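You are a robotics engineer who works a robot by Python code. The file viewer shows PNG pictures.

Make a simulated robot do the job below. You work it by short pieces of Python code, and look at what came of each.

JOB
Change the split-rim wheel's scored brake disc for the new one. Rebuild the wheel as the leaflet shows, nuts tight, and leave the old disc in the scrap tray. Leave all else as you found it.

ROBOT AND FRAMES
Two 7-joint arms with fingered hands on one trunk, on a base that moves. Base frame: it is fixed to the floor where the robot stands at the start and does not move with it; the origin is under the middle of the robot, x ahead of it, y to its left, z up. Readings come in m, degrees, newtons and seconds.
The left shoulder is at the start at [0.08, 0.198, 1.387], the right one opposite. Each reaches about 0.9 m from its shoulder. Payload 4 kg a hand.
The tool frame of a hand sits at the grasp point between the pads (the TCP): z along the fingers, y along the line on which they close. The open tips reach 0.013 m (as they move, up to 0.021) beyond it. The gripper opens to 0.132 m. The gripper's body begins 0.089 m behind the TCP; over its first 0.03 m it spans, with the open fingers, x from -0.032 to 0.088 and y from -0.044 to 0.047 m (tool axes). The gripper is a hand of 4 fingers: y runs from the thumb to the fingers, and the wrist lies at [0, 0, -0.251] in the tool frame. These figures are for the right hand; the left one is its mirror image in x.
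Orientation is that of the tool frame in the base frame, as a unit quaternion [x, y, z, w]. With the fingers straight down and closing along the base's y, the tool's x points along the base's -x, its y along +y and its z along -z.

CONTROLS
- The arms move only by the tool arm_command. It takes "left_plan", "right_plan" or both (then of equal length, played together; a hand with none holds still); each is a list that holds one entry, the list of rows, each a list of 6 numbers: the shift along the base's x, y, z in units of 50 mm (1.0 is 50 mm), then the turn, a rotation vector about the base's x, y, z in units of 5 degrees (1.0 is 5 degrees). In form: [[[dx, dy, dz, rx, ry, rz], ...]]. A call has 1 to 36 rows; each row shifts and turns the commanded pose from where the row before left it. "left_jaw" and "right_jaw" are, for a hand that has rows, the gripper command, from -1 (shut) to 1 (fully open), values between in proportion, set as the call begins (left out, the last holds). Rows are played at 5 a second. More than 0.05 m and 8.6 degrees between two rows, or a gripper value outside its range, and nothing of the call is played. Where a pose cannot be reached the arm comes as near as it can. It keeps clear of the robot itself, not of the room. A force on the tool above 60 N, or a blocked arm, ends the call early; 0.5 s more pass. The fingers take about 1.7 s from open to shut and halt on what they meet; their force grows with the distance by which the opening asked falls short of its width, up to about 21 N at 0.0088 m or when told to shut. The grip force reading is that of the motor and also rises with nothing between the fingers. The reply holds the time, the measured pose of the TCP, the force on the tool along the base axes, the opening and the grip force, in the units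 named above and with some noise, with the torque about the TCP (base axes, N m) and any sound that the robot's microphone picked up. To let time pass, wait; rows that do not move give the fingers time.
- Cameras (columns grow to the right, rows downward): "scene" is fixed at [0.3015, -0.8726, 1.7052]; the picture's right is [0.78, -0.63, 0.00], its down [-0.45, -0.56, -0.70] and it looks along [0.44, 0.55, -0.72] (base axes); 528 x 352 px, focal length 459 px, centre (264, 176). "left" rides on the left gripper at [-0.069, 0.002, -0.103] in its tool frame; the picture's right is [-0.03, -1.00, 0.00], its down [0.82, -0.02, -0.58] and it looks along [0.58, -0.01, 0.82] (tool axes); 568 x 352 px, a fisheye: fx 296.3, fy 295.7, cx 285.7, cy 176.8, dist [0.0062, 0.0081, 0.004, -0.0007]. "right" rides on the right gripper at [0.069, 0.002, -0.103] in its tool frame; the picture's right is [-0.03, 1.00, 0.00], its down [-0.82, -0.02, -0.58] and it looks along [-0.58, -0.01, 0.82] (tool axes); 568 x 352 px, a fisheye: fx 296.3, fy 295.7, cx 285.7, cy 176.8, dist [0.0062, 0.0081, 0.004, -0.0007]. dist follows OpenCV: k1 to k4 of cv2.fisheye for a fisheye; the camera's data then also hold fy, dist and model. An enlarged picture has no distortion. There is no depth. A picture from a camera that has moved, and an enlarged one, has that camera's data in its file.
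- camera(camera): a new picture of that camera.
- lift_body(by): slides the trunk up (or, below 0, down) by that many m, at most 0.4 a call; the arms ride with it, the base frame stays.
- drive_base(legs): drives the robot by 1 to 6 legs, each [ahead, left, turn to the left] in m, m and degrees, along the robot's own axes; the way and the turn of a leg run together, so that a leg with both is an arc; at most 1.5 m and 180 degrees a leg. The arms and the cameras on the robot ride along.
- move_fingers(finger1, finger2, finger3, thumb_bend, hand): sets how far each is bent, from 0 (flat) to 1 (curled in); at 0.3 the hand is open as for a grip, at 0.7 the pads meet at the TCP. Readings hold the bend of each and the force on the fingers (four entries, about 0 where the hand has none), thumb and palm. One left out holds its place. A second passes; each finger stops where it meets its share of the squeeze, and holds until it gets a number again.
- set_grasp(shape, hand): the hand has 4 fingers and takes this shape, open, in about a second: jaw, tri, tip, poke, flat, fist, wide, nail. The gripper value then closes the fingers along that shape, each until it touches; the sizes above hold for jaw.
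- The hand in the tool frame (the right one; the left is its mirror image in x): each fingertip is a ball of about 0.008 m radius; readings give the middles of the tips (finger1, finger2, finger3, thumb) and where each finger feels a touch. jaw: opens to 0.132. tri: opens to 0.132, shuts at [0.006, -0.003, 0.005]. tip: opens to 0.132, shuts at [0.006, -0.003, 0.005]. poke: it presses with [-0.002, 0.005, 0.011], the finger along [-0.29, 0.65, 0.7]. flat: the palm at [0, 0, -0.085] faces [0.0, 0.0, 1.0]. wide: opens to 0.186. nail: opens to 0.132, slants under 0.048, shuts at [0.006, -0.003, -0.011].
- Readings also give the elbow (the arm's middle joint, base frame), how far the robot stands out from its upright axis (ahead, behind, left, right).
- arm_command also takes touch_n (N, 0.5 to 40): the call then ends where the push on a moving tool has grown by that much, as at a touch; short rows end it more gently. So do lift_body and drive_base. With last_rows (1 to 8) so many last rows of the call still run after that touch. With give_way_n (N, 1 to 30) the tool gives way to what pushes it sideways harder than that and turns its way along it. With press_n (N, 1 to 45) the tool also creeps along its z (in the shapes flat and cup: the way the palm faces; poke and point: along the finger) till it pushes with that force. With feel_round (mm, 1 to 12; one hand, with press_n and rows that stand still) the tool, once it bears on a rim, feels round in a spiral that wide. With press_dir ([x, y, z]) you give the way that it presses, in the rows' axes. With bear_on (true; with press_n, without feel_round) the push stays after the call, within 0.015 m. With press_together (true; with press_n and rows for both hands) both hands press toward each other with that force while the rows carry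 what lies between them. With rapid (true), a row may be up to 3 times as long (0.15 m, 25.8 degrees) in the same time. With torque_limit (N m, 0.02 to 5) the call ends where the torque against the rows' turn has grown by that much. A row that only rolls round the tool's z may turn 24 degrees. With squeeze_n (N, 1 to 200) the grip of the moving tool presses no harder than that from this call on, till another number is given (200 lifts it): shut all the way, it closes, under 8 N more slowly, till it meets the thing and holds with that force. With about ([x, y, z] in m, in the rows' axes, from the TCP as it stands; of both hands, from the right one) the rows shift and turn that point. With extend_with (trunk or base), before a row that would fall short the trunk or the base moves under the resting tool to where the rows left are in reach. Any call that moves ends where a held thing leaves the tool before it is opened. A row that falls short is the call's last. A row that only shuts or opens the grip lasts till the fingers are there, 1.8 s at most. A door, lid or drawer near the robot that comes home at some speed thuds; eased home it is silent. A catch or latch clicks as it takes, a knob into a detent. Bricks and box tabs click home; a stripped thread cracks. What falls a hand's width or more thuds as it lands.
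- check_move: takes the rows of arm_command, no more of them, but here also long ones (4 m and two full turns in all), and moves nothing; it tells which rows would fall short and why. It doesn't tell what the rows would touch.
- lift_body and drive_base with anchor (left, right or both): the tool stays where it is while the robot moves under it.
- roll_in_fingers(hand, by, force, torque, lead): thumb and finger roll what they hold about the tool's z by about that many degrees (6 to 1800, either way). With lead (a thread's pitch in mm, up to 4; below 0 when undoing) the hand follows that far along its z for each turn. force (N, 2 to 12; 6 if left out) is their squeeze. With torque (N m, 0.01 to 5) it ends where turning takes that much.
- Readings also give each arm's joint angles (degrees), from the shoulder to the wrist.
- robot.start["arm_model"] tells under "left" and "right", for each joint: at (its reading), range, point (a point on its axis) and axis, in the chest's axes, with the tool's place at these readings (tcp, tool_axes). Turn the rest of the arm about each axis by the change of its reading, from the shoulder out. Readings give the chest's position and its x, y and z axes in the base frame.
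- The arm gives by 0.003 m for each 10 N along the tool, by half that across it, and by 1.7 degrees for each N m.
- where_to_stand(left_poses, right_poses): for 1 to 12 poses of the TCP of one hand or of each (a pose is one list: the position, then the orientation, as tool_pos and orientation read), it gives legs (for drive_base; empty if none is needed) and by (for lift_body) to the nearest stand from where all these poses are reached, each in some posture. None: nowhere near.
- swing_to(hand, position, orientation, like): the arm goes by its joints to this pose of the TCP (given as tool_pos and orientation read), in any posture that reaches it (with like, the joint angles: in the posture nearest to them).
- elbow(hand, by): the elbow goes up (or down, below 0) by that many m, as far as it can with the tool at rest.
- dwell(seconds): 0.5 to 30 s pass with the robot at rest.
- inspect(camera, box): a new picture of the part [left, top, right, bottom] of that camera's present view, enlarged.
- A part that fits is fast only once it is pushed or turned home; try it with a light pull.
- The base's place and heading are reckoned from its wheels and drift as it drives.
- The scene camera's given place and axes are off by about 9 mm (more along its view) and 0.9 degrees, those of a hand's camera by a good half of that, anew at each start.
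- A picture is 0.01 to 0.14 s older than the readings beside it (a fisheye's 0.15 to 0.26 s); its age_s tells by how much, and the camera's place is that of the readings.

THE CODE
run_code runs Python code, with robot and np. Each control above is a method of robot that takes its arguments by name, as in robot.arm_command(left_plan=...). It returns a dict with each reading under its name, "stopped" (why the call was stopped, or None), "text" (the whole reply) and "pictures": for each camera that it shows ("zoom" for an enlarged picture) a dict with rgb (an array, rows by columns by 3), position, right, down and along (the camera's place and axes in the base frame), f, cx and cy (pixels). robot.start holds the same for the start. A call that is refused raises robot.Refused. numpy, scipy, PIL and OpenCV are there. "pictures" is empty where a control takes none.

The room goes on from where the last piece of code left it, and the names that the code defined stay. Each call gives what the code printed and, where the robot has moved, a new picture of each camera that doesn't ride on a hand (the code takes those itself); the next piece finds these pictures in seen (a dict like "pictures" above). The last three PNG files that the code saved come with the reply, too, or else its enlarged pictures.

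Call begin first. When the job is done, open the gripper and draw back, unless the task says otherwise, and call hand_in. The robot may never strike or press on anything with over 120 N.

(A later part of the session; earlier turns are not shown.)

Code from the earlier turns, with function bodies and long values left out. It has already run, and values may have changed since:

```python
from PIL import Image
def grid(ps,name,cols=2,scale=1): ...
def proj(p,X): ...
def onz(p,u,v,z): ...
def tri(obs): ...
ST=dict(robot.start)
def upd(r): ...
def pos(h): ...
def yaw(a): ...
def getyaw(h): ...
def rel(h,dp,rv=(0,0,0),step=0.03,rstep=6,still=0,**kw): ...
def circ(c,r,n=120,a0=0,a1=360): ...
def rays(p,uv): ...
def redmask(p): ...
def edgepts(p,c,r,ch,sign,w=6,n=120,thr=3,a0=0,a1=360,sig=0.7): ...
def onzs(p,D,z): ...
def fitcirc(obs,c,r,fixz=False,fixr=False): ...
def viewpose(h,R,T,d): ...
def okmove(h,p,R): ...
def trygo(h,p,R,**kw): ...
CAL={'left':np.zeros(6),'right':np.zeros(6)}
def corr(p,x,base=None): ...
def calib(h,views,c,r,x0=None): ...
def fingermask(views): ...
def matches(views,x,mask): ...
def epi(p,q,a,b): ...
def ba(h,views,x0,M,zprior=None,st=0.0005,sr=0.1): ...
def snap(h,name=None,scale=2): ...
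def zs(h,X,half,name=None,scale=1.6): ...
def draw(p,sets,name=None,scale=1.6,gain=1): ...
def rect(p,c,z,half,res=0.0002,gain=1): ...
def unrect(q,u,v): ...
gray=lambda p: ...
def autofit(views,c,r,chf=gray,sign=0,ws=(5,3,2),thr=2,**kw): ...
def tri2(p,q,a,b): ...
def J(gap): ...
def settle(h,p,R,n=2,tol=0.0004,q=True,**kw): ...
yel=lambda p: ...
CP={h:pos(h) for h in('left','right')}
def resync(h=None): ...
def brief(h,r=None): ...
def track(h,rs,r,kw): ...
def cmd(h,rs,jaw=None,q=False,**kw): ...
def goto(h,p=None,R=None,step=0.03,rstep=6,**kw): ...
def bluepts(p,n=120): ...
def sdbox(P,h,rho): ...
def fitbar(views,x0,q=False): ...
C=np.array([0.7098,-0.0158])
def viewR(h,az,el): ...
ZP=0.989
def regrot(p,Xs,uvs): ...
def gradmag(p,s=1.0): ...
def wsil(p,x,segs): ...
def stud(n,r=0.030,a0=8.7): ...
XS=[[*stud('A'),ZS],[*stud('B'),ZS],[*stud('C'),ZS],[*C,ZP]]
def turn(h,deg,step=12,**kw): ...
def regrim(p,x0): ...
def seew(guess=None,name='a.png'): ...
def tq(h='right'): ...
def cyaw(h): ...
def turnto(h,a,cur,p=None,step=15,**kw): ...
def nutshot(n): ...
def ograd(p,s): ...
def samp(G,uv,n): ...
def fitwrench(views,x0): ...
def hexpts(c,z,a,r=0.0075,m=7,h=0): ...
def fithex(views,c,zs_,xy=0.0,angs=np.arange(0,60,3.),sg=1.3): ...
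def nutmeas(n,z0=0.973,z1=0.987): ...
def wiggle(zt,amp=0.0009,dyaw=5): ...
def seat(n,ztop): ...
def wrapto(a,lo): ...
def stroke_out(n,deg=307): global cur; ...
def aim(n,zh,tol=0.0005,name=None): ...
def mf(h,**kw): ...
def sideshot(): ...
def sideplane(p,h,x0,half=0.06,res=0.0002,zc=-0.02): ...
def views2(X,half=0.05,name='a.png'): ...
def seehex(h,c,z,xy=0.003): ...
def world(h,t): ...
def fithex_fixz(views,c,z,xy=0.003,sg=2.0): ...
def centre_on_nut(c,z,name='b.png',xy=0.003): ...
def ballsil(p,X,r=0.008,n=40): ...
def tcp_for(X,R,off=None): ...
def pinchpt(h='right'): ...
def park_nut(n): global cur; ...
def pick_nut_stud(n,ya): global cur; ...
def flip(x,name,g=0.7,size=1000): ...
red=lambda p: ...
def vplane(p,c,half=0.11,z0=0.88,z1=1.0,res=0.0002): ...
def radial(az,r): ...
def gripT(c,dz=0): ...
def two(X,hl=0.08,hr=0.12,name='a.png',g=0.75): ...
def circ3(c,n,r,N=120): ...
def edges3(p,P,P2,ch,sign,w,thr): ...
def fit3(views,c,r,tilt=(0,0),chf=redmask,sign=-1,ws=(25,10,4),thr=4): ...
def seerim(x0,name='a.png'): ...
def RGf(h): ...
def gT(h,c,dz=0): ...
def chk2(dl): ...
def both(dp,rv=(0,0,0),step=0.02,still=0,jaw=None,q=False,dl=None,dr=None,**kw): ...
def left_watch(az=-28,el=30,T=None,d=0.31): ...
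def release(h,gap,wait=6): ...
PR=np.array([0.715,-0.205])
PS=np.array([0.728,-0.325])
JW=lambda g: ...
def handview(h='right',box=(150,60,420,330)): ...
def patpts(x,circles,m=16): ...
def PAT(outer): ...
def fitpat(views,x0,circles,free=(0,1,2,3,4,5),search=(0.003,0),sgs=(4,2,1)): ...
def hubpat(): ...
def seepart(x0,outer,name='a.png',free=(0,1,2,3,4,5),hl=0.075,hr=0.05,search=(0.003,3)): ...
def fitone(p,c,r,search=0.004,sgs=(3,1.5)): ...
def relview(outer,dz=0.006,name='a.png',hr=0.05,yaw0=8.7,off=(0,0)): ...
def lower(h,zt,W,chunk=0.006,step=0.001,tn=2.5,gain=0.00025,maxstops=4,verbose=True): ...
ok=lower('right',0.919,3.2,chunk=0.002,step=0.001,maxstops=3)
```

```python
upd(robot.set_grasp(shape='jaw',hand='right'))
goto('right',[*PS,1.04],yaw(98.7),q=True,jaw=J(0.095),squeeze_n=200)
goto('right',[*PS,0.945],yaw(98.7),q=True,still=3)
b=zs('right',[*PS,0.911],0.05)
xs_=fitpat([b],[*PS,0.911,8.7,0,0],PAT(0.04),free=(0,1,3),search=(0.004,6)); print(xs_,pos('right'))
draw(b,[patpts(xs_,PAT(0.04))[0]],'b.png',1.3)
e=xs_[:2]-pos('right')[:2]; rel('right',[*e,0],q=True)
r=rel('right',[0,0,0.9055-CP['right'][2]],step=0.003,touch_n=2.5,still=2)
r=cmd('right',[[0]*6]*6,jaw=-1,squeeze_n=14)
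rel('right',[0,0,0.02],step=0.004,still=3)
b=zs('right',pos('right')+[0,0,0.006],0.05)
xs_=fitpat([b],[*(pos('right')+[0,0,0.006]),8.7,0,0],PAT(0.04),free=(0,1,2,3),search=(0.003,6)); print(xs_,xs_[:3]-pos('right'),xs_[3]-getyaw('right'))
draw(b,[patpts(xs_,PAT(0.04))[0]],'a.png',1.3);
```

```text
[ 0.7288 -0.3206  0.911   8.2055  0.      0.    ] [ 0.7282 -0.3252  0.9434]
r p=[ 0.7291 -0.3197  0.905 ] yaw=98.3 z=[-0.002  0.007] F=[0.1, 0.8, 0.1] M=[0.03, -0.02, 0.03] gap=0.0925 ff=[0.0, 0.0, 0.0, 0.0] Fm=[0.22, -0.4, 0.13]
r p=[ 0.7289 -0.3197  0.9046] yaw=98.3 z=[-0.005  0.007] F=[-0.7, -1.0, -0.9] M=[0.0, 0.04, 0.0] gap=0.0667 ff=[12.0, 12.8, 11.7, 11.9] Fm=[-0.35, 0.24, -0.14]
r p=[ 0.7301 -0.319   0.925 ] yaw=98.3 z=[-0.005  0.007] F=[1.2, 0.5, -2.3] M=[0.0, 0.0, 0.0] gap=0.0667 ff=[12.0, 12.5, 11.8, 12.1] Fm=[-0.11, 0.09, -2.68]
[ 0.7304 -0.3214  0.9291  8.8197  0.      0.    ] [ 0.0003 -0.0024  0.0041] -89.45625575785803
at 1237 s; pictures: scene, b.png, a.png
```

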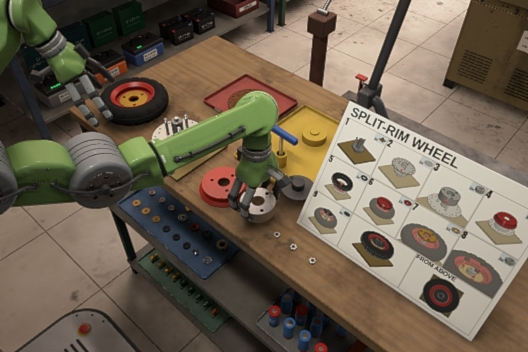

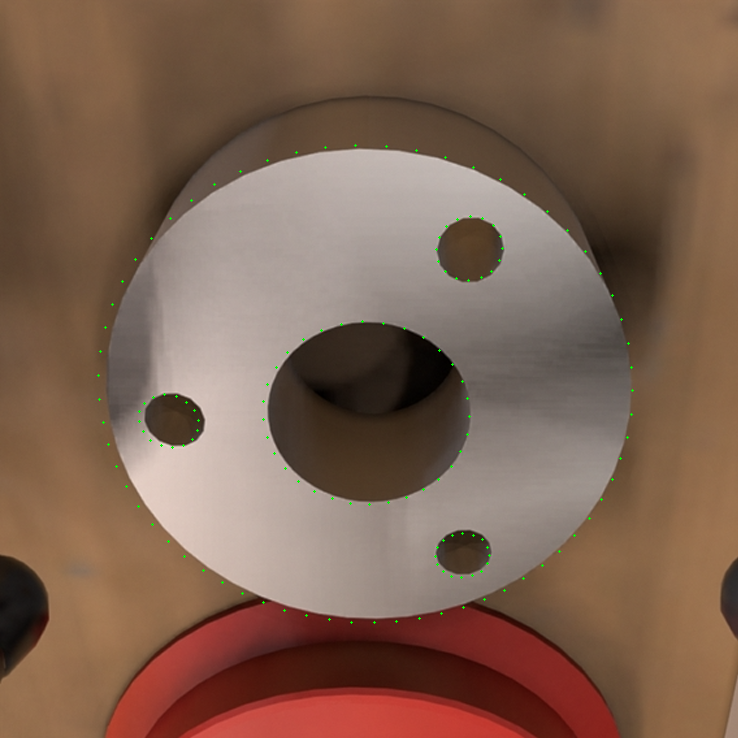

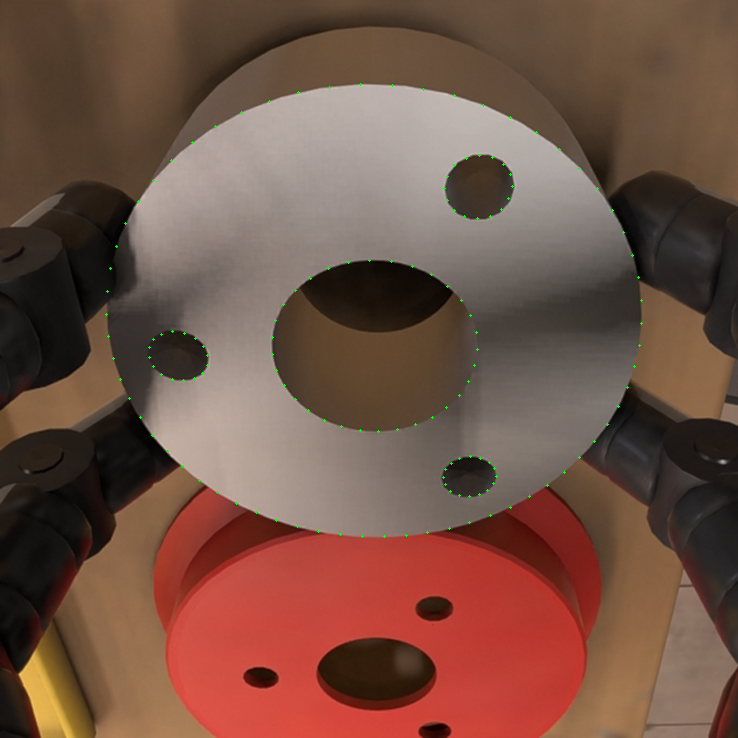

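```python
print(pos('right'),getyaw('right'),CP)
```

```text
[ 0.7301 -0.319   0.925 ] 98.275972264471 {'left': array([0.5663, 0.0594, 1.0655]), 'right': array([ 0.7289, -0.3201,  0.9253])}
at 1237 s; pictures: none, as the robot has not moved
```

```python
goto('right',[CP['right'][0],CP['right'][1],1.035],step=0.012,q=True)
off=np.array([0.0003,-0.0024])
goto('right',[*(C-off),1.035],step=0.02,still=3)
xa,hub=relview(0.04,dz=0.0041,off=off)
```

```text
r p=[ 0.7096 -0.0107  1.0353] yaw=98.4 z=[-0.005  0.007] F=[-0.2, -0.1, -3.6] M=[0.0, 0.01, 0.01] gap=0.0662 ff=[12.2, 13.9, 13.1, 13.0] Fm=[0.03, 0.11, -3.3]
part [ 0.7094 -0.0132  1.0397  8.8178  0.      0.    ] peg [ 0.7074 -0.0151  0.988 ] err mm [-2. -2.]
at 1244 s; pictures: scene, a.png
```

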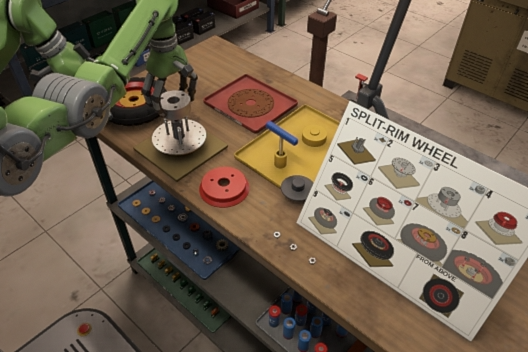

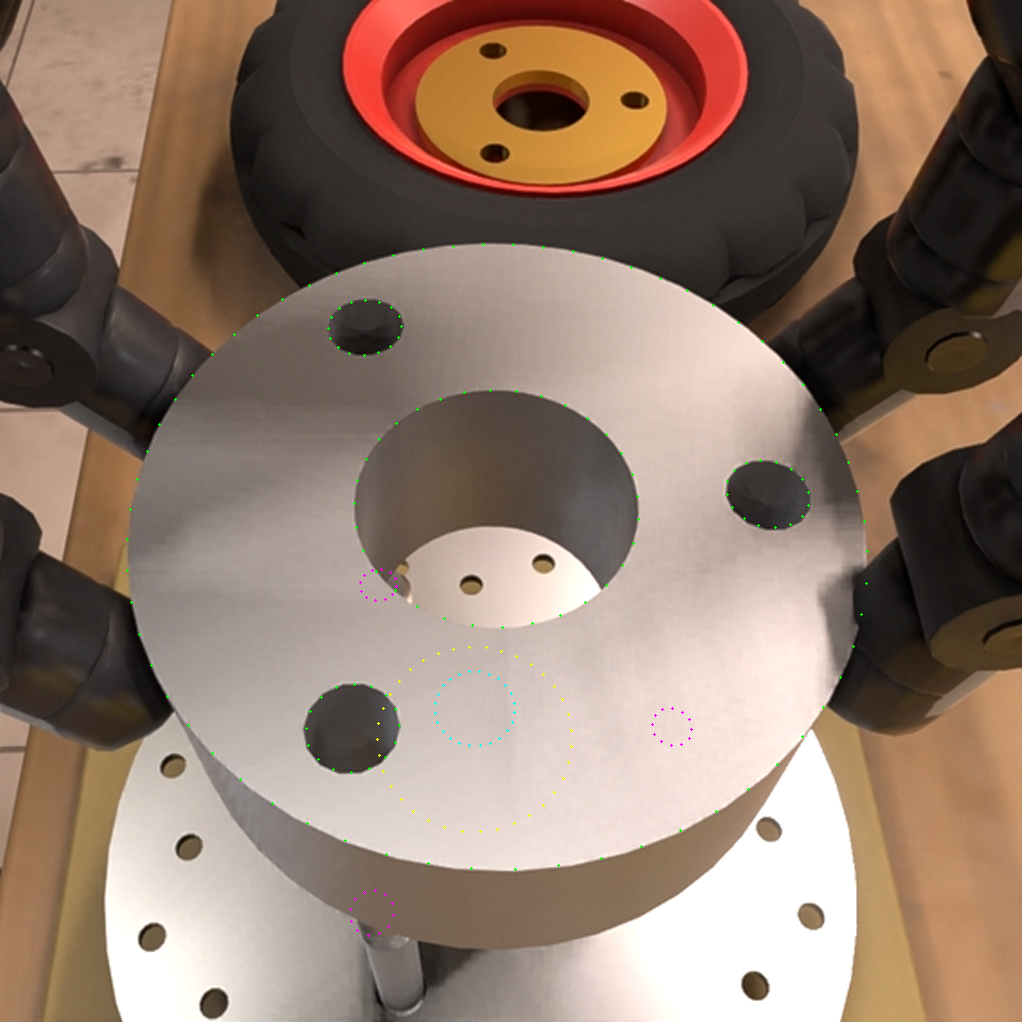

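```python
rel('right',[0.0004,-0.0024,0],q=True)
rel('right',[0,0,1.010-CP['right'][2]],step=0.004,touch_n=2,still=3)
p=pos('right')
xa,x,a,b=seepart([p[0]+off[0],p[1]+off[1],p[2]+0.0041,8.7,0,0],0.04,hl=0.07)
print(C, pos('right'),CP['right'])
```

```text
r p=[ 0.7101 -0.0151  1.0083] yaw=98.3 z=[-0.005  0.007] F=[-0.6, 0.4, -3.2] M=[0.02, 0.0, -0.03] gap=0.0662 ff=[12.2, 14.2, 13.1, 13.6] Fm=[0.05, 0.22, -3.51]
right only [ 0.7108 -0.0161  1.0121  8.8896  0.      0.    ] 
both [ 0.7109 -0.0161  1.0122  8.5728  0.0073  0.0004]
[ 0.7098 -0.0158] [ 0.7101 -0.0151  1.0083] [ 0.71   -0.0157  1.01  ]
at 1247 s; pictures: scene, a.png
```

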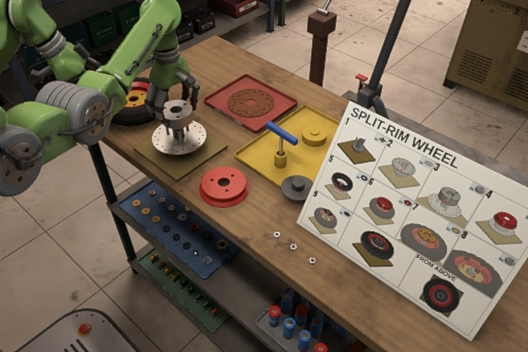

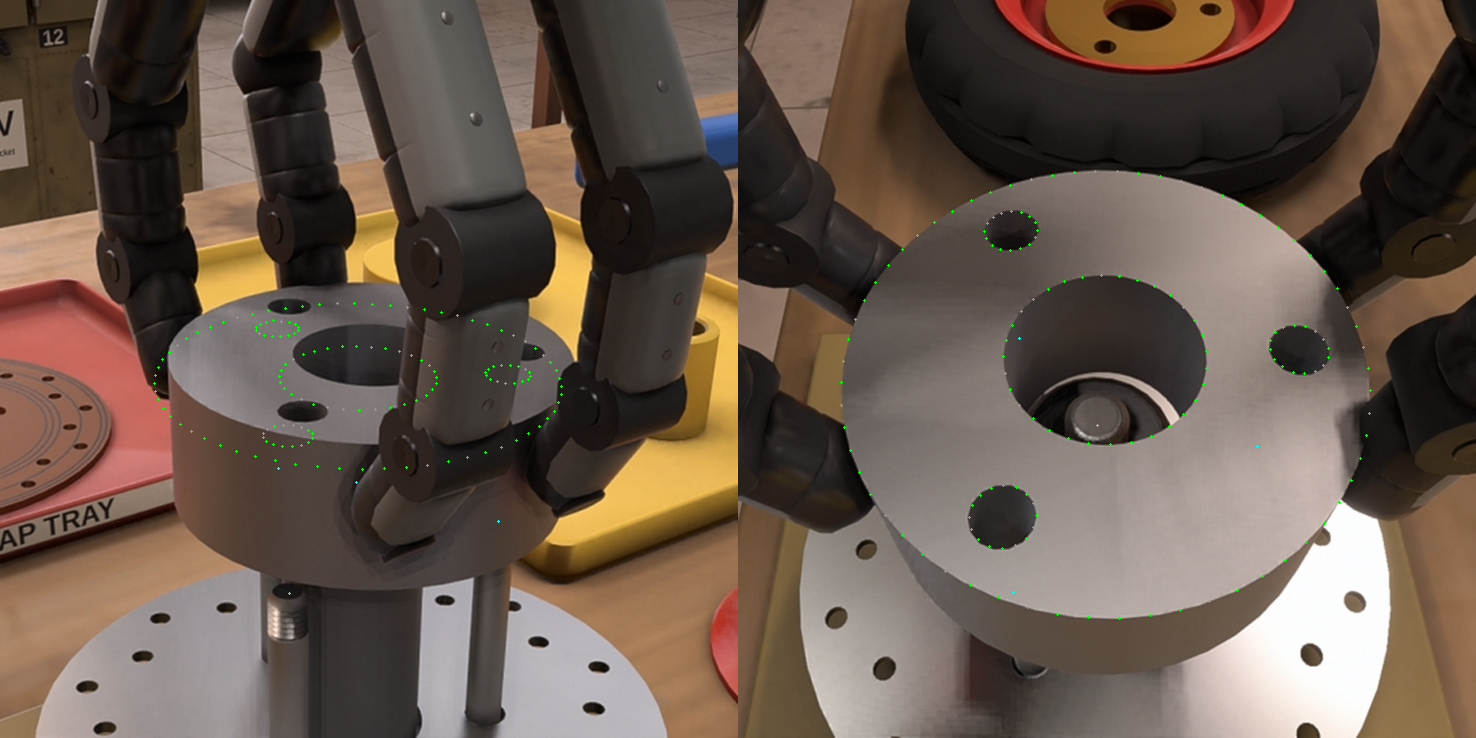

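```python
print(CAL)
def unfl(u,v,sc=1.3,n=568): return (n-u/sc, n-v/sc)
print(a['rgb'].shape,b['rgb'].shape)
B_=tri([(a,*unfl(302,411)),(b,*unfl(1002-738,517))]) if False else None
```

```text
{'left': array([-0.0033, -0.0011, -0.0057,  0.004 , -0.0001, -0.0037]), 'right': array([ 0.0039,  0.0016, -0.0067,  0.0039, -0.0023, -0.0029])}
(568, 568, 3) (568, 568, 3)
at 1247 s; pictures: none, as the robot has not moved
```

```python
B_=tri([(a,*unfl(302,411)),(b,*unfl(1002-738,517))]); C_=tri([(a,*unfl(289,307)),(b,*unfl(1011-738,230))])
print(B_,C_,np.linalg.norm(B_[0]-C_[0]),0.03*3**.5)
print('studs',stud('B'),stud('C'))
print('stud B left',onz(a,*unfl(287,592),0.979), 'peg right',onz(b,*unfl(1097-738,418),0.989))
print(a['position'],b['position'],a.get('age_s'),b.get('age_s'))
for h,pp in(('left',a),('right',b)):
    pass
tips=[world('right',t) for t in ST['right_fingertips']]; print(np.round(tips,4))
p=pos('right')
xa2,x2,a,b=seepart([p[0]+off[0],p[1]+off[1],p[2]+0.0041,8.7,0,0],0.04,hl=0.07,name=None)
grid([{'rgb':draw(q,[patpts(xa2,PAT(0.04))[0],XS,tips],scale=1.3)['rgb'][::-1,::-1]} for q in(a,b)],'a.png')
```

```text
(array([ 0.7066, -0.0217,  0.9998]), [0.018817308865518967, 0.01881730886551902]) (array([ 0.6986, -0.0014,  1.0301]), [0.006293651038848517, 0.006293651038848455]) 0.037309940422879384 0.05196152422706631
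studs [ 0.6989 -0.0438] [0.691  0.0076]
stud B left [0.6923 0.0078 0.979 ] peg right [ 0.7094 -0.0143  0.989 ]
[0.464  0.1082 1.1353] [ 0.7167 -0.0869  1.1179] 0.242 0.2
[[ 0.6707 -0.039   1.0031]
 [ 0.6687 -0.0031  1.0037]
 [ 0.7469  0.0096  1.0029]
 [ 0.7543 -0.0263  1.003 ]]
right only [ 0.7108 -0.0161  1.0121  8.9181  0.      0.    ] 
both [ 0.7108 -0.016   1.0121  8.4513 -0.0005 -0.0011]
at 1247 s; pictures: a.png
```

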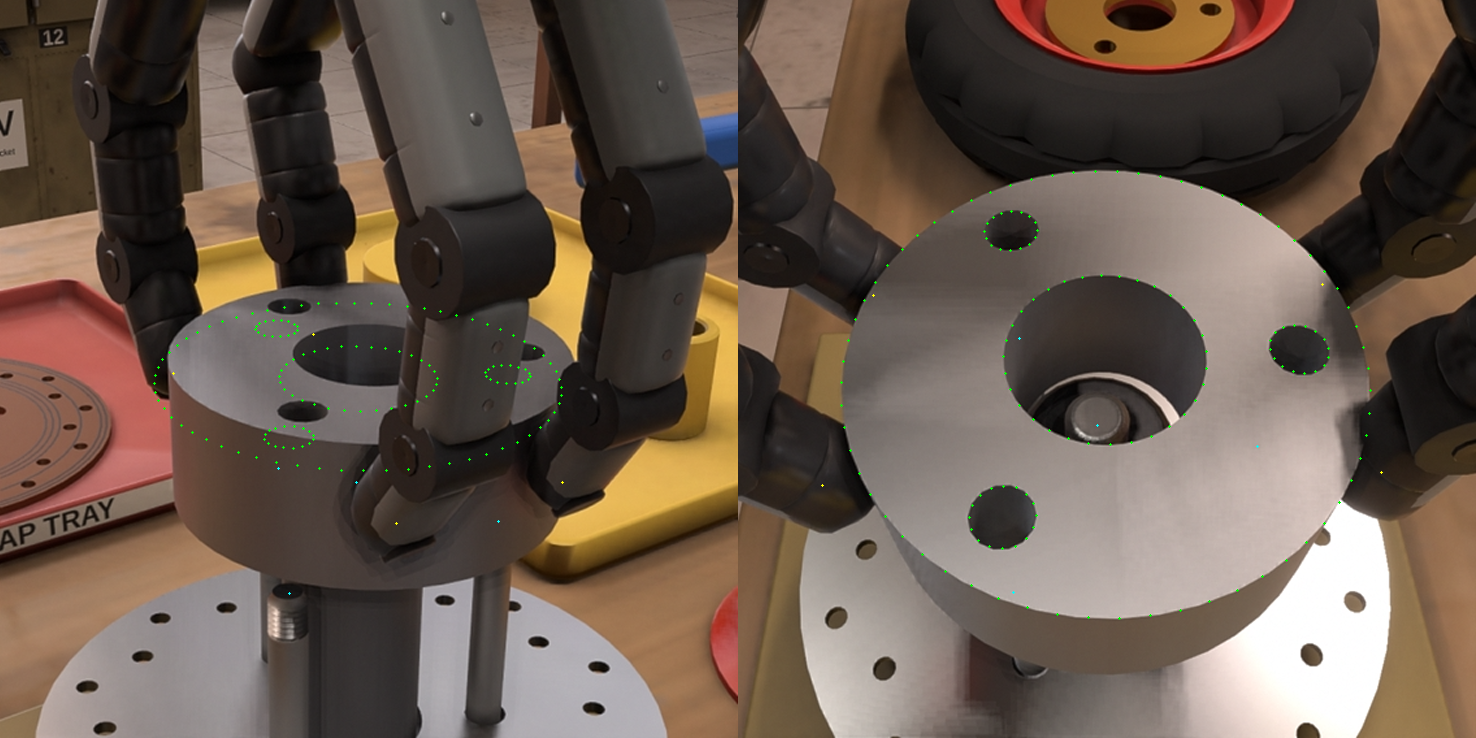

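```python
C_=tri([(a,*unfl(302,411)),(b,*unfl(1011-738,230))]); A_=tri([(a,*unfl(289,307)),(b,*unfl(1299-738,349))]); B_=tri([(a,*unfl(523,352)),(b,*unfl(1002-738,517))])
for n,X in zip('ABC',(A_,B_,C_)): print(n,X,stud(n))
m=(A_[0]+B_[0]+C_[0])/3; print(m,[np.linalg.norm(X[0]-m) for X in (A_,B_,C_)])
xl=fitpat([a],[*m,8.7,0,0],PAT(0.04),free=(0,1,2,3),search=(0.002,0),sgs=(2,1)); print(xl)
for rr in (0.039,0.04):
  for R_ in (0.029,0.030):
    pat=[(0,0,0.0156*R_/0.03),(R_,0,0.0045),(R_,120,0.0045),(R_,240,0.0045),(0,0,rr)]
    print(rr,R_,fitpat([b],xa2,pat,free=(0,1,2,3),search=(0.002,0)))
```

```text
A (array([ 0.7396, -0.0142,  1.0167]), [0.00048099232989147424, 0.0004809923298914555]) [ 0.7395 -0.0113]
B (array([ 0.7002, -0.0465,  1.0169]), [0.0005896081764168756, 0.0005896081764168749]) [ 0.6989 -0.0438]
C (array([0.6929, 0.004 , 1.0163]), [0.0003154670765129623, 0.00031546707651291877]) [0.691  0.0076]
[ 0.7109 -0.0189  1.0166] [np.float64(0.02903586117691094), np.float64(0.029638125559374), np.float64(0.029128185525715732)]
[ 0.7112 -0.0193  1.0163  8.6022  0.      0.    ]
0.039 0.029 [ 0.7109 -0.018   1.0149  8.8224  0.      0.    ]
0.039 0.03 [ 0.7108 -0.0175  1.0141  8.637   0.      0.    ]
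0.04 0.029 [ 0.7108 -0.0163  1.0125  8.5321  0.      0.    ]
0.04 0.03 [ 0.7108 -0.0161  1.0121  8.9061  0.      0.    ]
at 1247 s; pictures: none, as the robot has not moved
```

```python
rel('right',[-0.0008,0.003,0],q=True)
rel('right',[0,0,-0.004],step=0.002,touch_n=2,still=3)
def seesp(x0,pat,name='a.png',hl=0.06,hr=0.05):
    a=zs('left',x0[:3],hl); b=zs('right',x0[:3],hr)
    xl=fitpat([a],x0,pat,free=(0,1,2,3),search=(0.002,0),sgs=(3,2,1))
    xr=fitpat([b],x0,pat,free=(0,1,2,3),search=(0.002,0),sgs=(3,2,1))
    print('left',xl,'\nright',xr)
    grid([{'rgb':draw(q,[patpts(xx,pat)[0],XS],scale=1.3)['rgb'][::-1,::-1]} for q,xx in((a,xl),(b,xr))],name)
    return xl,xr,a,b
PSP=[(0,0,0.0153),(0.0295,0,0.0044),(0.0295,120,0.0044),(0.0295,240,0.0044),(0,0,0.0387)]
xl,xr,a,b=seesp([0.710,-0.016,1.0125,8.7,0,0],PSP)
```

```text
r p=[ 0.709  -0.0108  1.0063] yaw=98.4 z=[-0.003  0.008] F=[0.1, 0.8, -3.1] M=[0.0, 0.05, -0.02] gap=0.0662 ff=[12.2, 14.2, 13.2, 13.5] Fm=[-0.34, 0.02, -3.21]
left [ 0.7041 -0.0128  1.0158  8.7598  0.      0.    ] 
right [ 0.7103 -0.0145  1.0122  8.7472  0.      0.    ]
at 1249 s; pictures: scene, a.png
```

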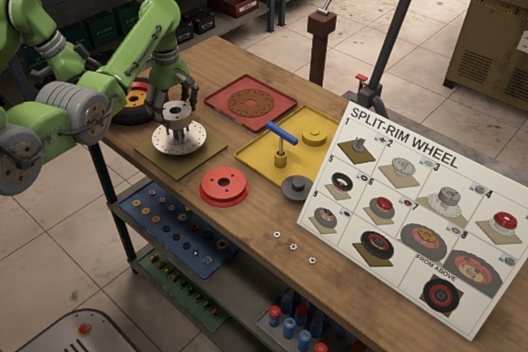

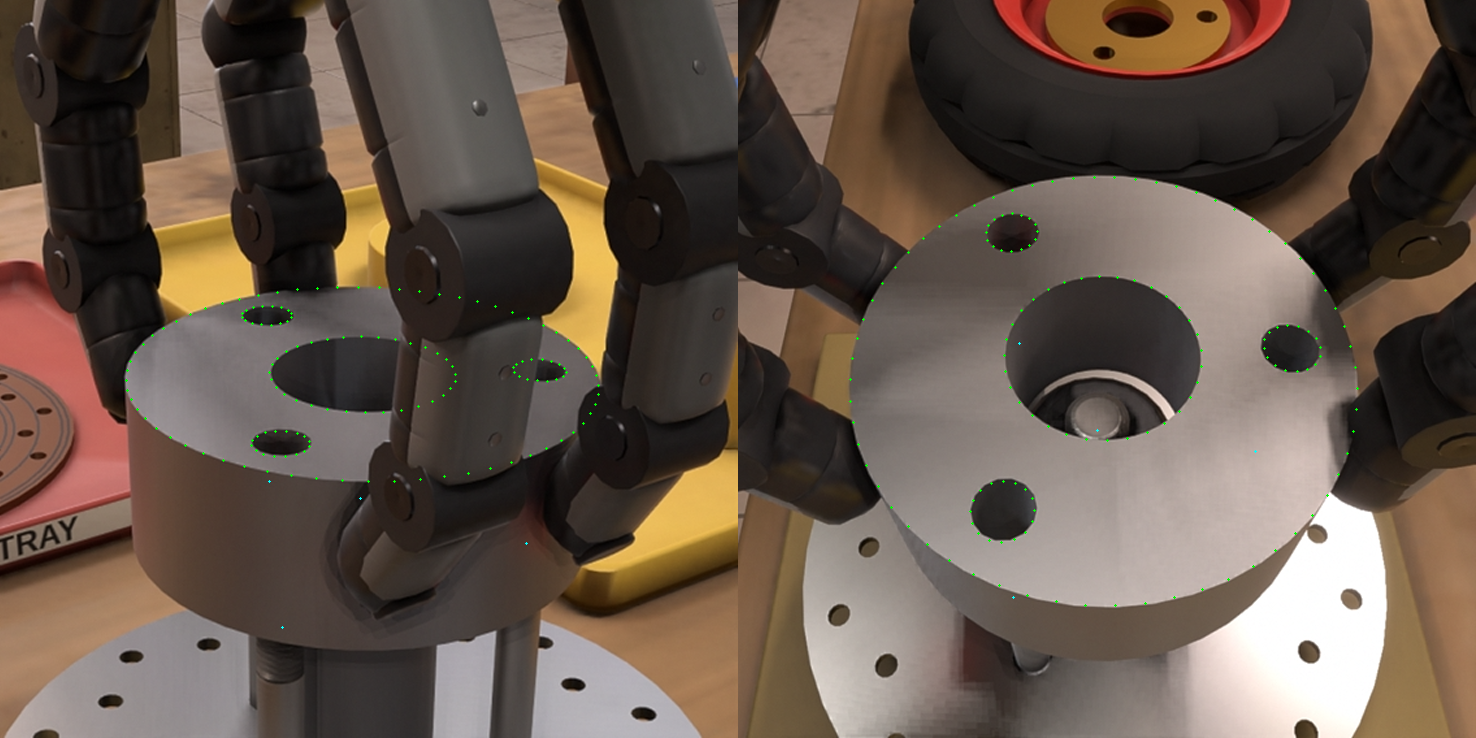

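```python
rel('right',[-0.0004,0,0],q=True)
ok=lower('right',0.9495,3.2); print(ok); brief('right',ST)
two([*C,0.96],0.075,0.07)
```

```text
z 0.9979 F [ 0.19  2.05 -2.97] M [0.08, 0.02, 0.05] 
  z 0.9928 F [-0.69  1.19 -3.11] M [0.05, 0.0, 0.01] 
  z 0.987 F [-0.53 -0.08 -3.44] M [0.04, 0.0, -0.05] 
  z 0.9824 F [-0.54  1.04 -3.29] M [0.03, 0.01, 0.0] 
  z 0.9744 F [-0.64  0.47 -3.53] M [0.01, 0.03, 0.02] 
  z 0.9702 F [-0.1   0.07 -2.99] M [0.01, 0.01, -0.04] 
  z 0.9636 F [-0.15 -0.25 -3.23] M [0.03, -0.01, 0.0] 
  z 0.9578 F [-0.21 -0.09 -3.12] M [0.03, 0.0, 0.01] 
  z 0.9514 F [ 0.02 -0.32 -2.62] M [-0.03, 0.0, 0.01] 
r p=[ 0.7096 -0.0115  0.9513] yaw=98.4 z=[-0.005  0.004] F=[-0.1, 0.2, -3.5] M=[-0.01, 0.01, 0.01] gap=0.0662 ff=[14.1, 14.6, 13.4, 13.5] | stopped in row 3 (right hand): the force on the tool changed by as much as was asked
  z 0.9513 F [-1.83  0.43 -2.75] M [-0.01, 0.03, -0.03] stop
r p=[ 0.7092 -0.0113  0.9513] yaw=98.4 z=[-0.005  0.004] F=[0.2, 0.0, -2.5] M=[-0.04, 0.04, 0.02] gap=0.0662 ff=[13.6, 14.3, 13.6, 13.7] | stopped in row 2 (right hand): the force on the tool changed by as much as was asked
  z 0.9514 F [-0.1  0.1 -2.8] M [0.02, -0.02, 0.01] stop
  z 0.9516 F [ 0.72 -0.16 -1.4 ] M [0.0, -0.02, 0.04] 
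r p=[ 0.7082 -0.0103  0.9517] yaw=98.4 z=[-0.005  0.004] F=[0.8, -0.8, -2.6] M=[-0.02, 0.0, 0.01] gap=0.0662 ff=[13.9, 14.3, 13.6, 13.9] | stopped in row 1 (right hand): the force on the tool changed by as much as was asked
  z 0.9518 F [-0.38  0.02 -2.85] M [0.0, 0.0, 0.01] stop
r p=[ 0.7089 -0.0101  0.9518] yaw=98.4 z=[-0.005  0.004] F=[-1.1, -0.2, -2.9] M=[-0.01, 0.02, 0.02] gap=0.0662 ff=[13.8, 14.2, 13.8, 13.9] | stopped in row 3 (right hand): the force on the tool changed by as much as was asked
  z 0.9518 F [ 0.13 -0.06 -3.16] M [0.0, 0.01, -0.01] stop
False
r p=[ 0.7089 -0.0101  0.9518] yaw=98.4 z=[-0.005  0.004] F=[-0.1, 0.4, -2.9] M=[0.0, 0.01, -0.01] gap=0.0662 ff=[13.8, 14.3, 13.5, 13.9] Fm=[0.13, -0.06, -3.16]
at 1286 s; pictures: scene, a.png
```

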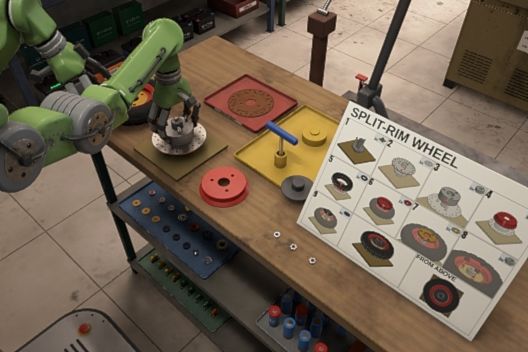

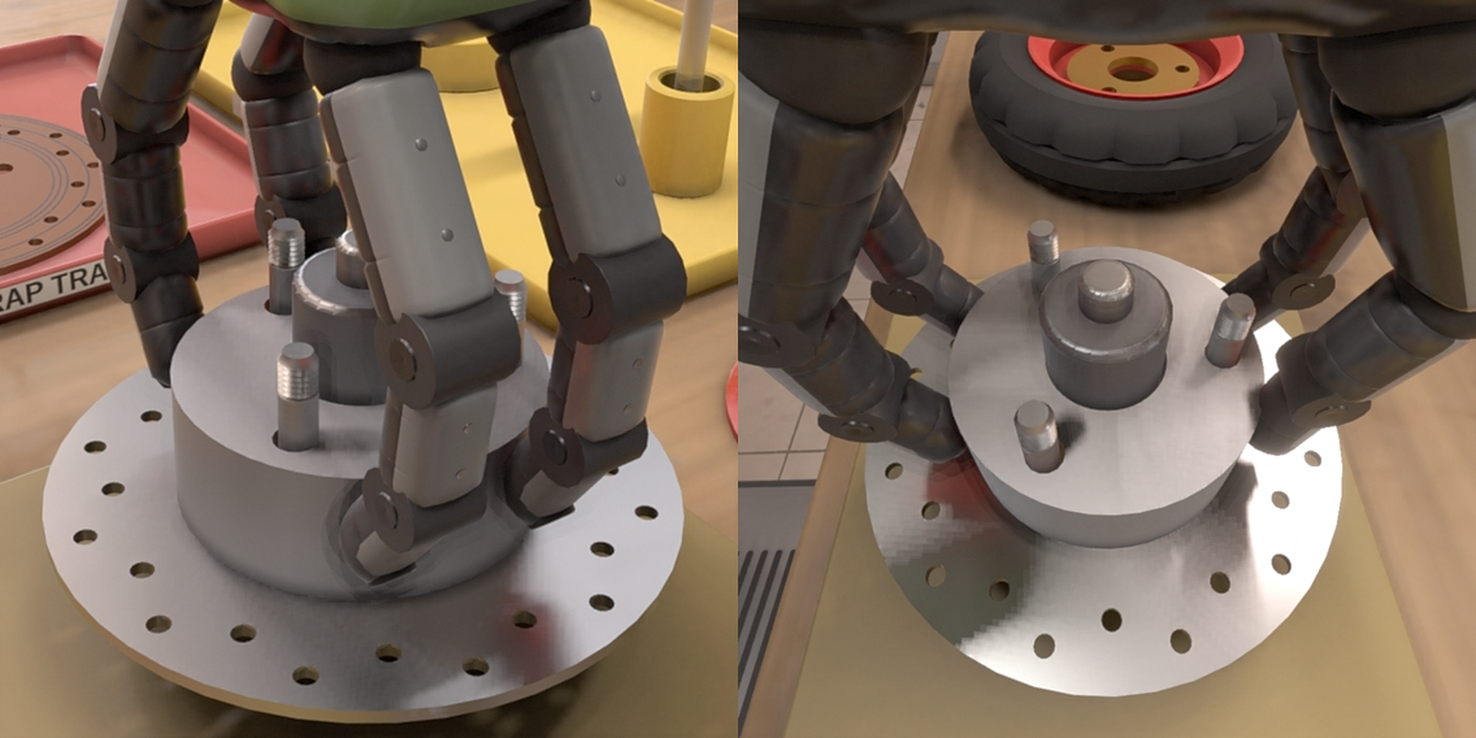

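```python
rel('right',[0,0,-0.0005],q=True)
release('right',0.09)
rel('right',[0,0,1.03-CP['right'][2]],step=0.01,q=True,still=2)
xl,xr,a,b=seesp([*C,0.9585,8.7,0,0],PSP,'b.png',hl=0.075,hr=0.075)
goto('right',[*PR,1.0],yaw(98.7),step=0.02,jaw=J(0.122),still=3)
print(PR)
b=zs('right',[*PR,0.905],0.08)
x=fitpat([b],[*PR,0.9045,8.7,0,0],PAT(0.0535),free=(0,1,2,3),search=(0.004,3)); print(x)
Image.fromarray(draw(b,[patpts(x,PAT(0.0535))[0]],scale=1.6)['rgb'][::-1,::-1]).save('a.png')
```

```text
left [ 0.7024 -0.0114  0.9648  9.0349  0.      0.    ] 
right [ 0.7101 -0.0143  0.9593  8.6031  0.      0.    ]
r p=[ 0.7135 -0.2069  0.9995] yaw=98.9 z=[0.004 0.005] F=[1.1, -0.3, 0.0] M=[0.0, 0.03, 0.02] gap=0.1224 ff=[0.1, 0.0, 0.0, 0.0] Fm=[0.33, -0.56, 0.11]
[ 0.715 -0.205]
[ 0.7174 -0.2025  0.9023  9.3321  0.      0.    ]
at 1293 s; pictures: scene, b.png, a.png
```

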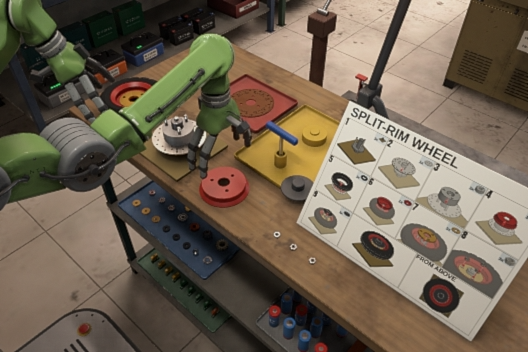

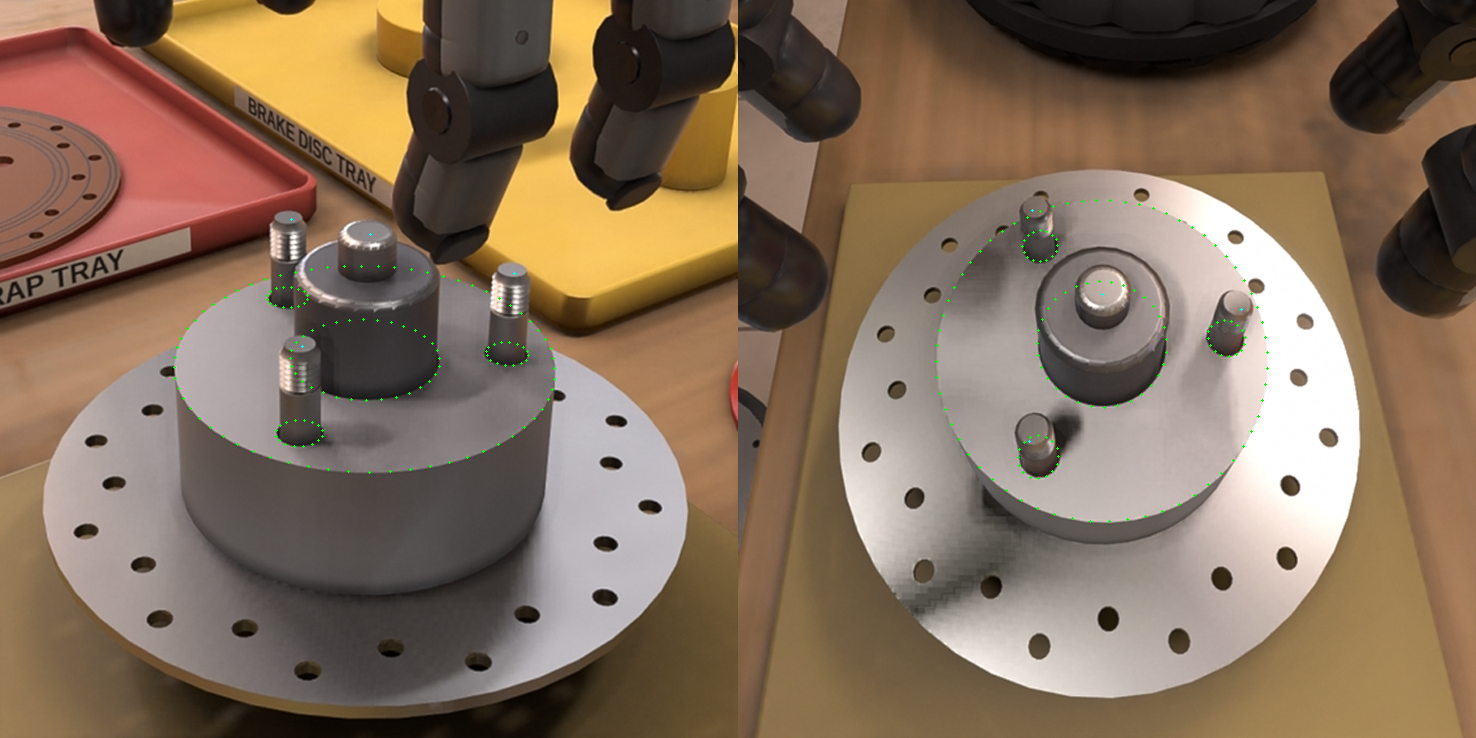

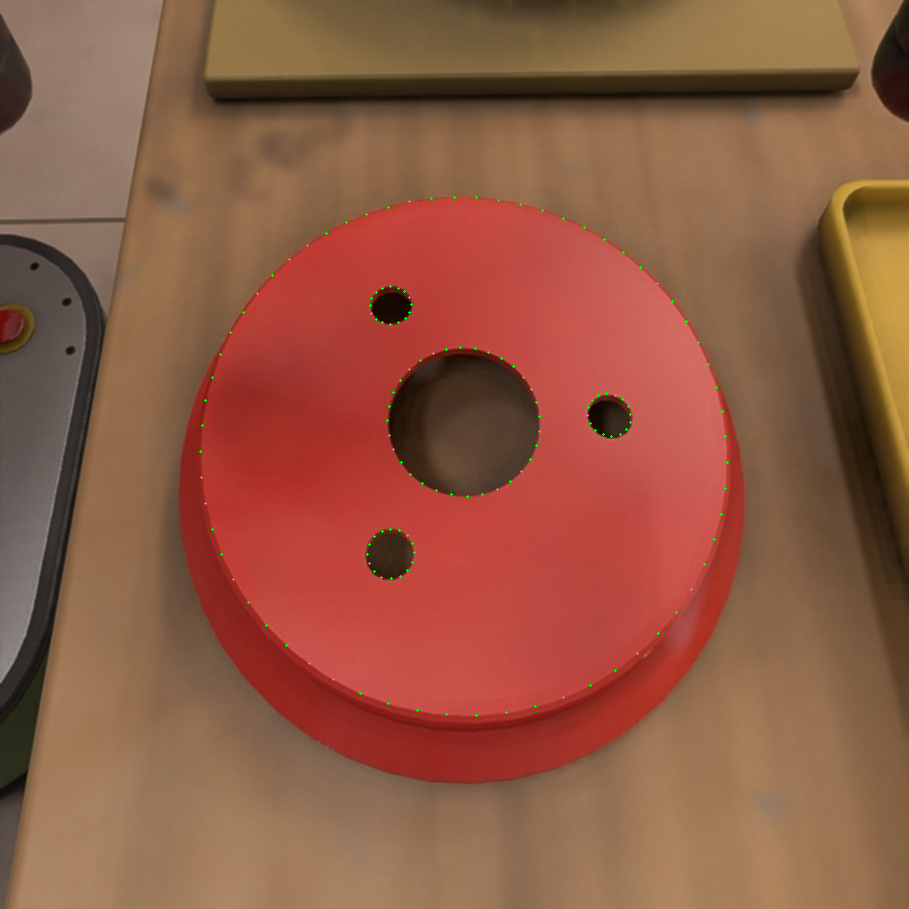

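```python
goto('right',[0.7165,-0.2035,0.925],yaw(99.0),step=0.012,q=True,still=2)
b=zs('right',[*PR,0.905],0.075)
x=fitpat([b],x,PAT(0.0535),free=(0,1,2,3),search=(0.003,3)); print(x,pos('right'))
goto('right',[0.7165,-0.2035,0.9025],step=0.003,touch_n=2.5,still=1)
cmd('right',[[0]*6]*8,jaw=-1,squeeze_n=14)
cmd('right',[[0]*6]*4)
rel('right',[0,0,0.02],step=0.003,still=3)
p=pos('right')
b=zs('right',p,0.075)
x=fitpat([b],[*p[:2],p[2]+0.002,8.7,0,0],PAT(0.0535),free=(0,1,2,3),search=(0.004,3)); print(x,x[:3]-p)
Image.fromarray(draw(b,[patpts(x,PAT(0.0535))[0]],scale=1.6)['rgb'][::-1,::-1]).save('a.png')
```

```text
[ 0.716  -0.2028  0.902   8.7258  0.      0.    ] [ 0.7166 -0.203   0.9249]
r p=[ 0.7176 -0.203   0.902 ] yaw=98.9 z=[0.003 0.003] F=[-0.2, 0.6, 0.5] M=[0.0, 0.01, -0.03] gap=0.1224 ff=[0.0, 0.0, 0.1, 0.1]
r p=[ 0.7175 -0.203   0.902 ] yaw=98.9 z=[0.001 0.002] F=[-0.7, -0.3, 0.7] M=[-0.03, -0.03, 0.02] gap=0.097 ff=[12.0, 12.2, 12.6, 11.0] Fm=[-0.19, 0.03, 0.07]
r p=[ 0.7175 -0.203   0.902 ] yaw=98.9 z=[0.001 0.002] F=[-0.7, -0.1, -0.2] M=[-0.05, -0.05, -0.02] gap=0.097 ff=[11.9, 12.2, 12.6, 10.9] Fm=[-0.59, 0.34, -0.02]
r p=[ 0.7165 -0.2048  0.9214] yaw=98.9 z=[0.003 0.003] F=[1.1, 0.8, -0.9] M=[0.0, -0.02, 0.0] gap=0.0973 ff=[11.9, 12.2, 12.7, 10.9] Fm=[0.12, -0.02, -1.41]
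[ 0.7166 -0.2026  0.9228  8.9762  0.      0.    ] [0.0001 0.0022 0.0014]
at 1303 s; pictures: scene, a.png
```

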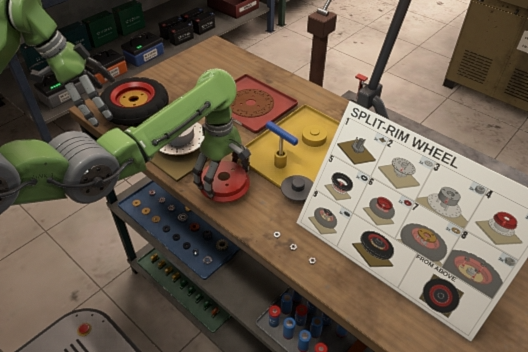

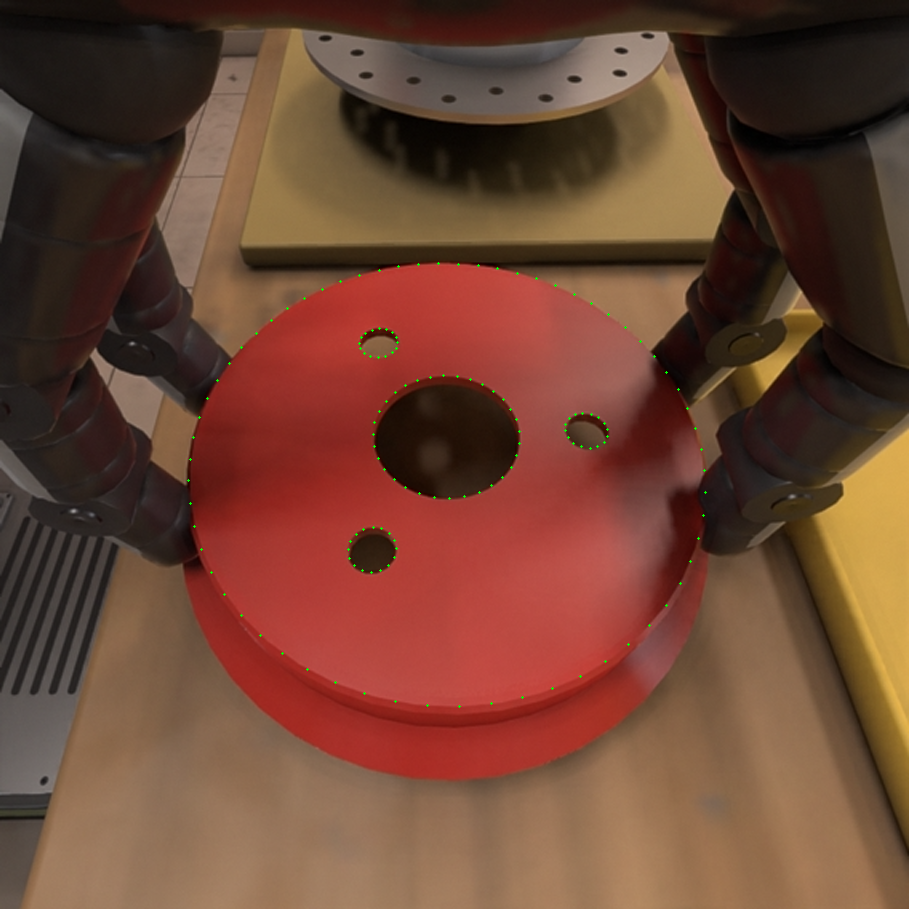

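```python
goto('right',[CP['right'][0],CP['right'][1],1.03],step=0.012,q=True)
goto('right',[C[0],C[1]-0.0005,1.03],yaw(98.7),step=0.02,still=2,q=True)
rel('right',[0,0,0.995-CP['right'][2]],step=0.004,touch_n=2.5,still=3)
PLR=PAT(0.0535)
xl,xr,a,b=seesp([*C,pos('right')[2]+0.003,8.7,0,0],PLR,hl=0.075,hr=0.065)
```

```text
r p=[ 0.7112 -0.0164  0.9954] yaw=99.1 z=[0.003 0.003] F=[-0.1, 0.8, -1.8] M=[0.01, 0.03, -0.02] gap=0.0972 ff=[11.9, 12.5, 12.6, 11.9] Fm=[-0.05, -0.03, -1.52]
left [ 0.713  -0.0198  0.9989  8.7774  0.      0.    ] 
right [ 0.7113 -0.0164  0.9954  8.7229  0.      0.    ]
at 1310 s; pictures: scene, a.png
```

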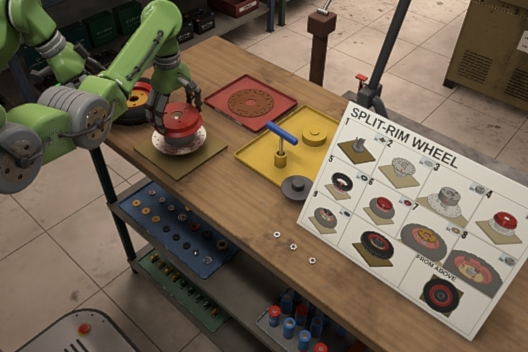

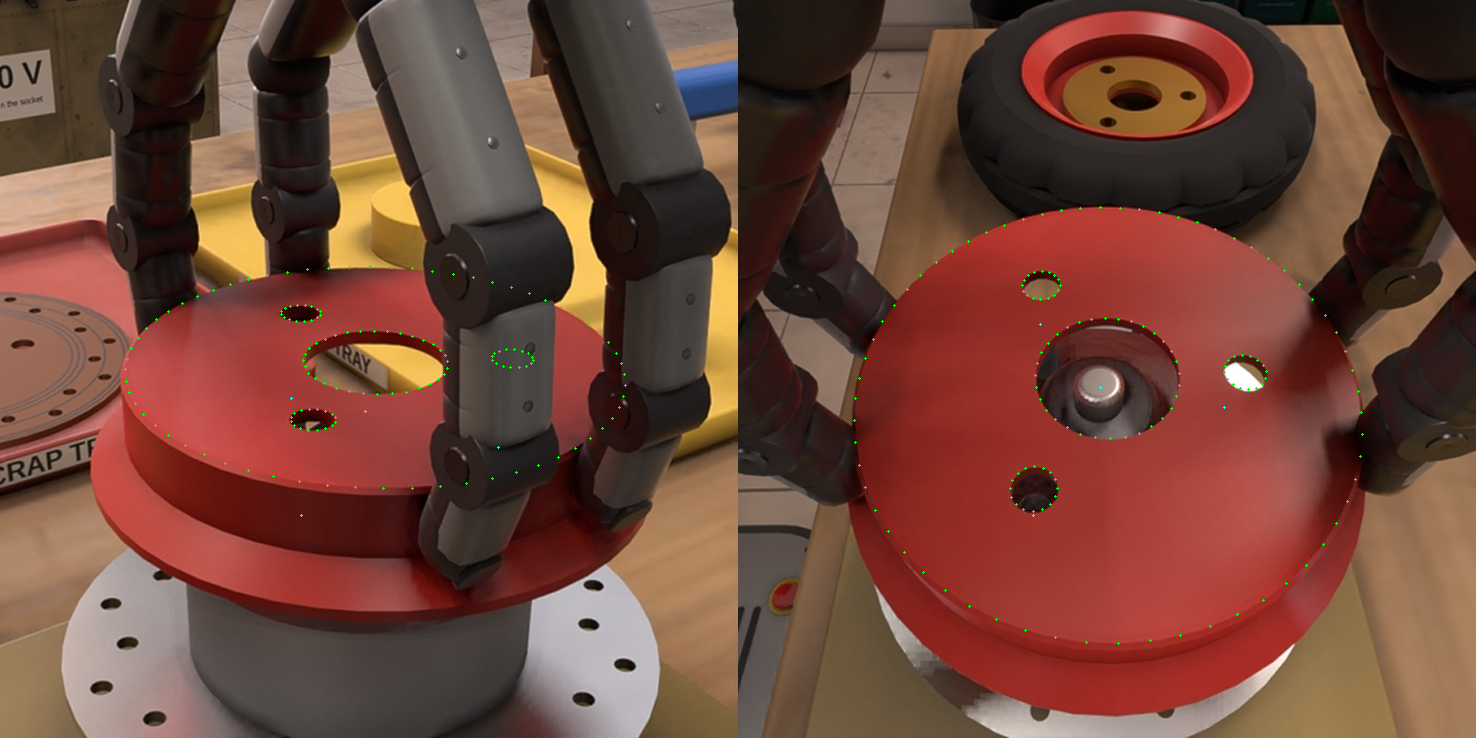

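```python
def rayx(xl,xr,a,b):
    return tri([(a,*proj(a,xl[:3])[0]),(b,*proj(b,xr[:3])[0])])
X,e=rayx(xl,xr,a,b); print(X,e)
d=np.array([C[0],C[1]+0.0005])-X[:2]; print(d)
rel('right',[*d,0],q=True)
rel('right',[0,0,-0.0125],step=0.002,touch_n=2.5,still=3)
xl,xr,a,b=seesp([*C,pos('right')[2]+0.003,8.7,0,0],PLR,hl=0.075,hr=0.065)
X,e=rayx(xl,xr,a,b); print(X,e)
```

```text
[ 0.7116 -0.0191  0.9996] [8.225595597602614e-05, 8.225595597635066e-05]
[-0.0018  0.0038]
r p=[ 0.7093 -0.0125  0.9834] yaw=98.9 z=[0.003 0.003] F=[-0.5, -0.1, -0.6] M=[0.0, -0.05, -0.04] gap=0.0972 ff=[12.2, 12.6, 12.9, 12.0] Fm=[-0.13, -0.39, -1.23]
left [ 0.7111 -0.0159  0.9862  8.7145  0.      0.    ] 
right [ 0.7087 -0.0118  0.9829  8.7138  0.      0.    ]
[ 0.7089 -0.0148  0.9874] [1.0904058647484388e-05, 1.0904058647493962e-05]
at 1313 s; pictures: scene, a.png
```

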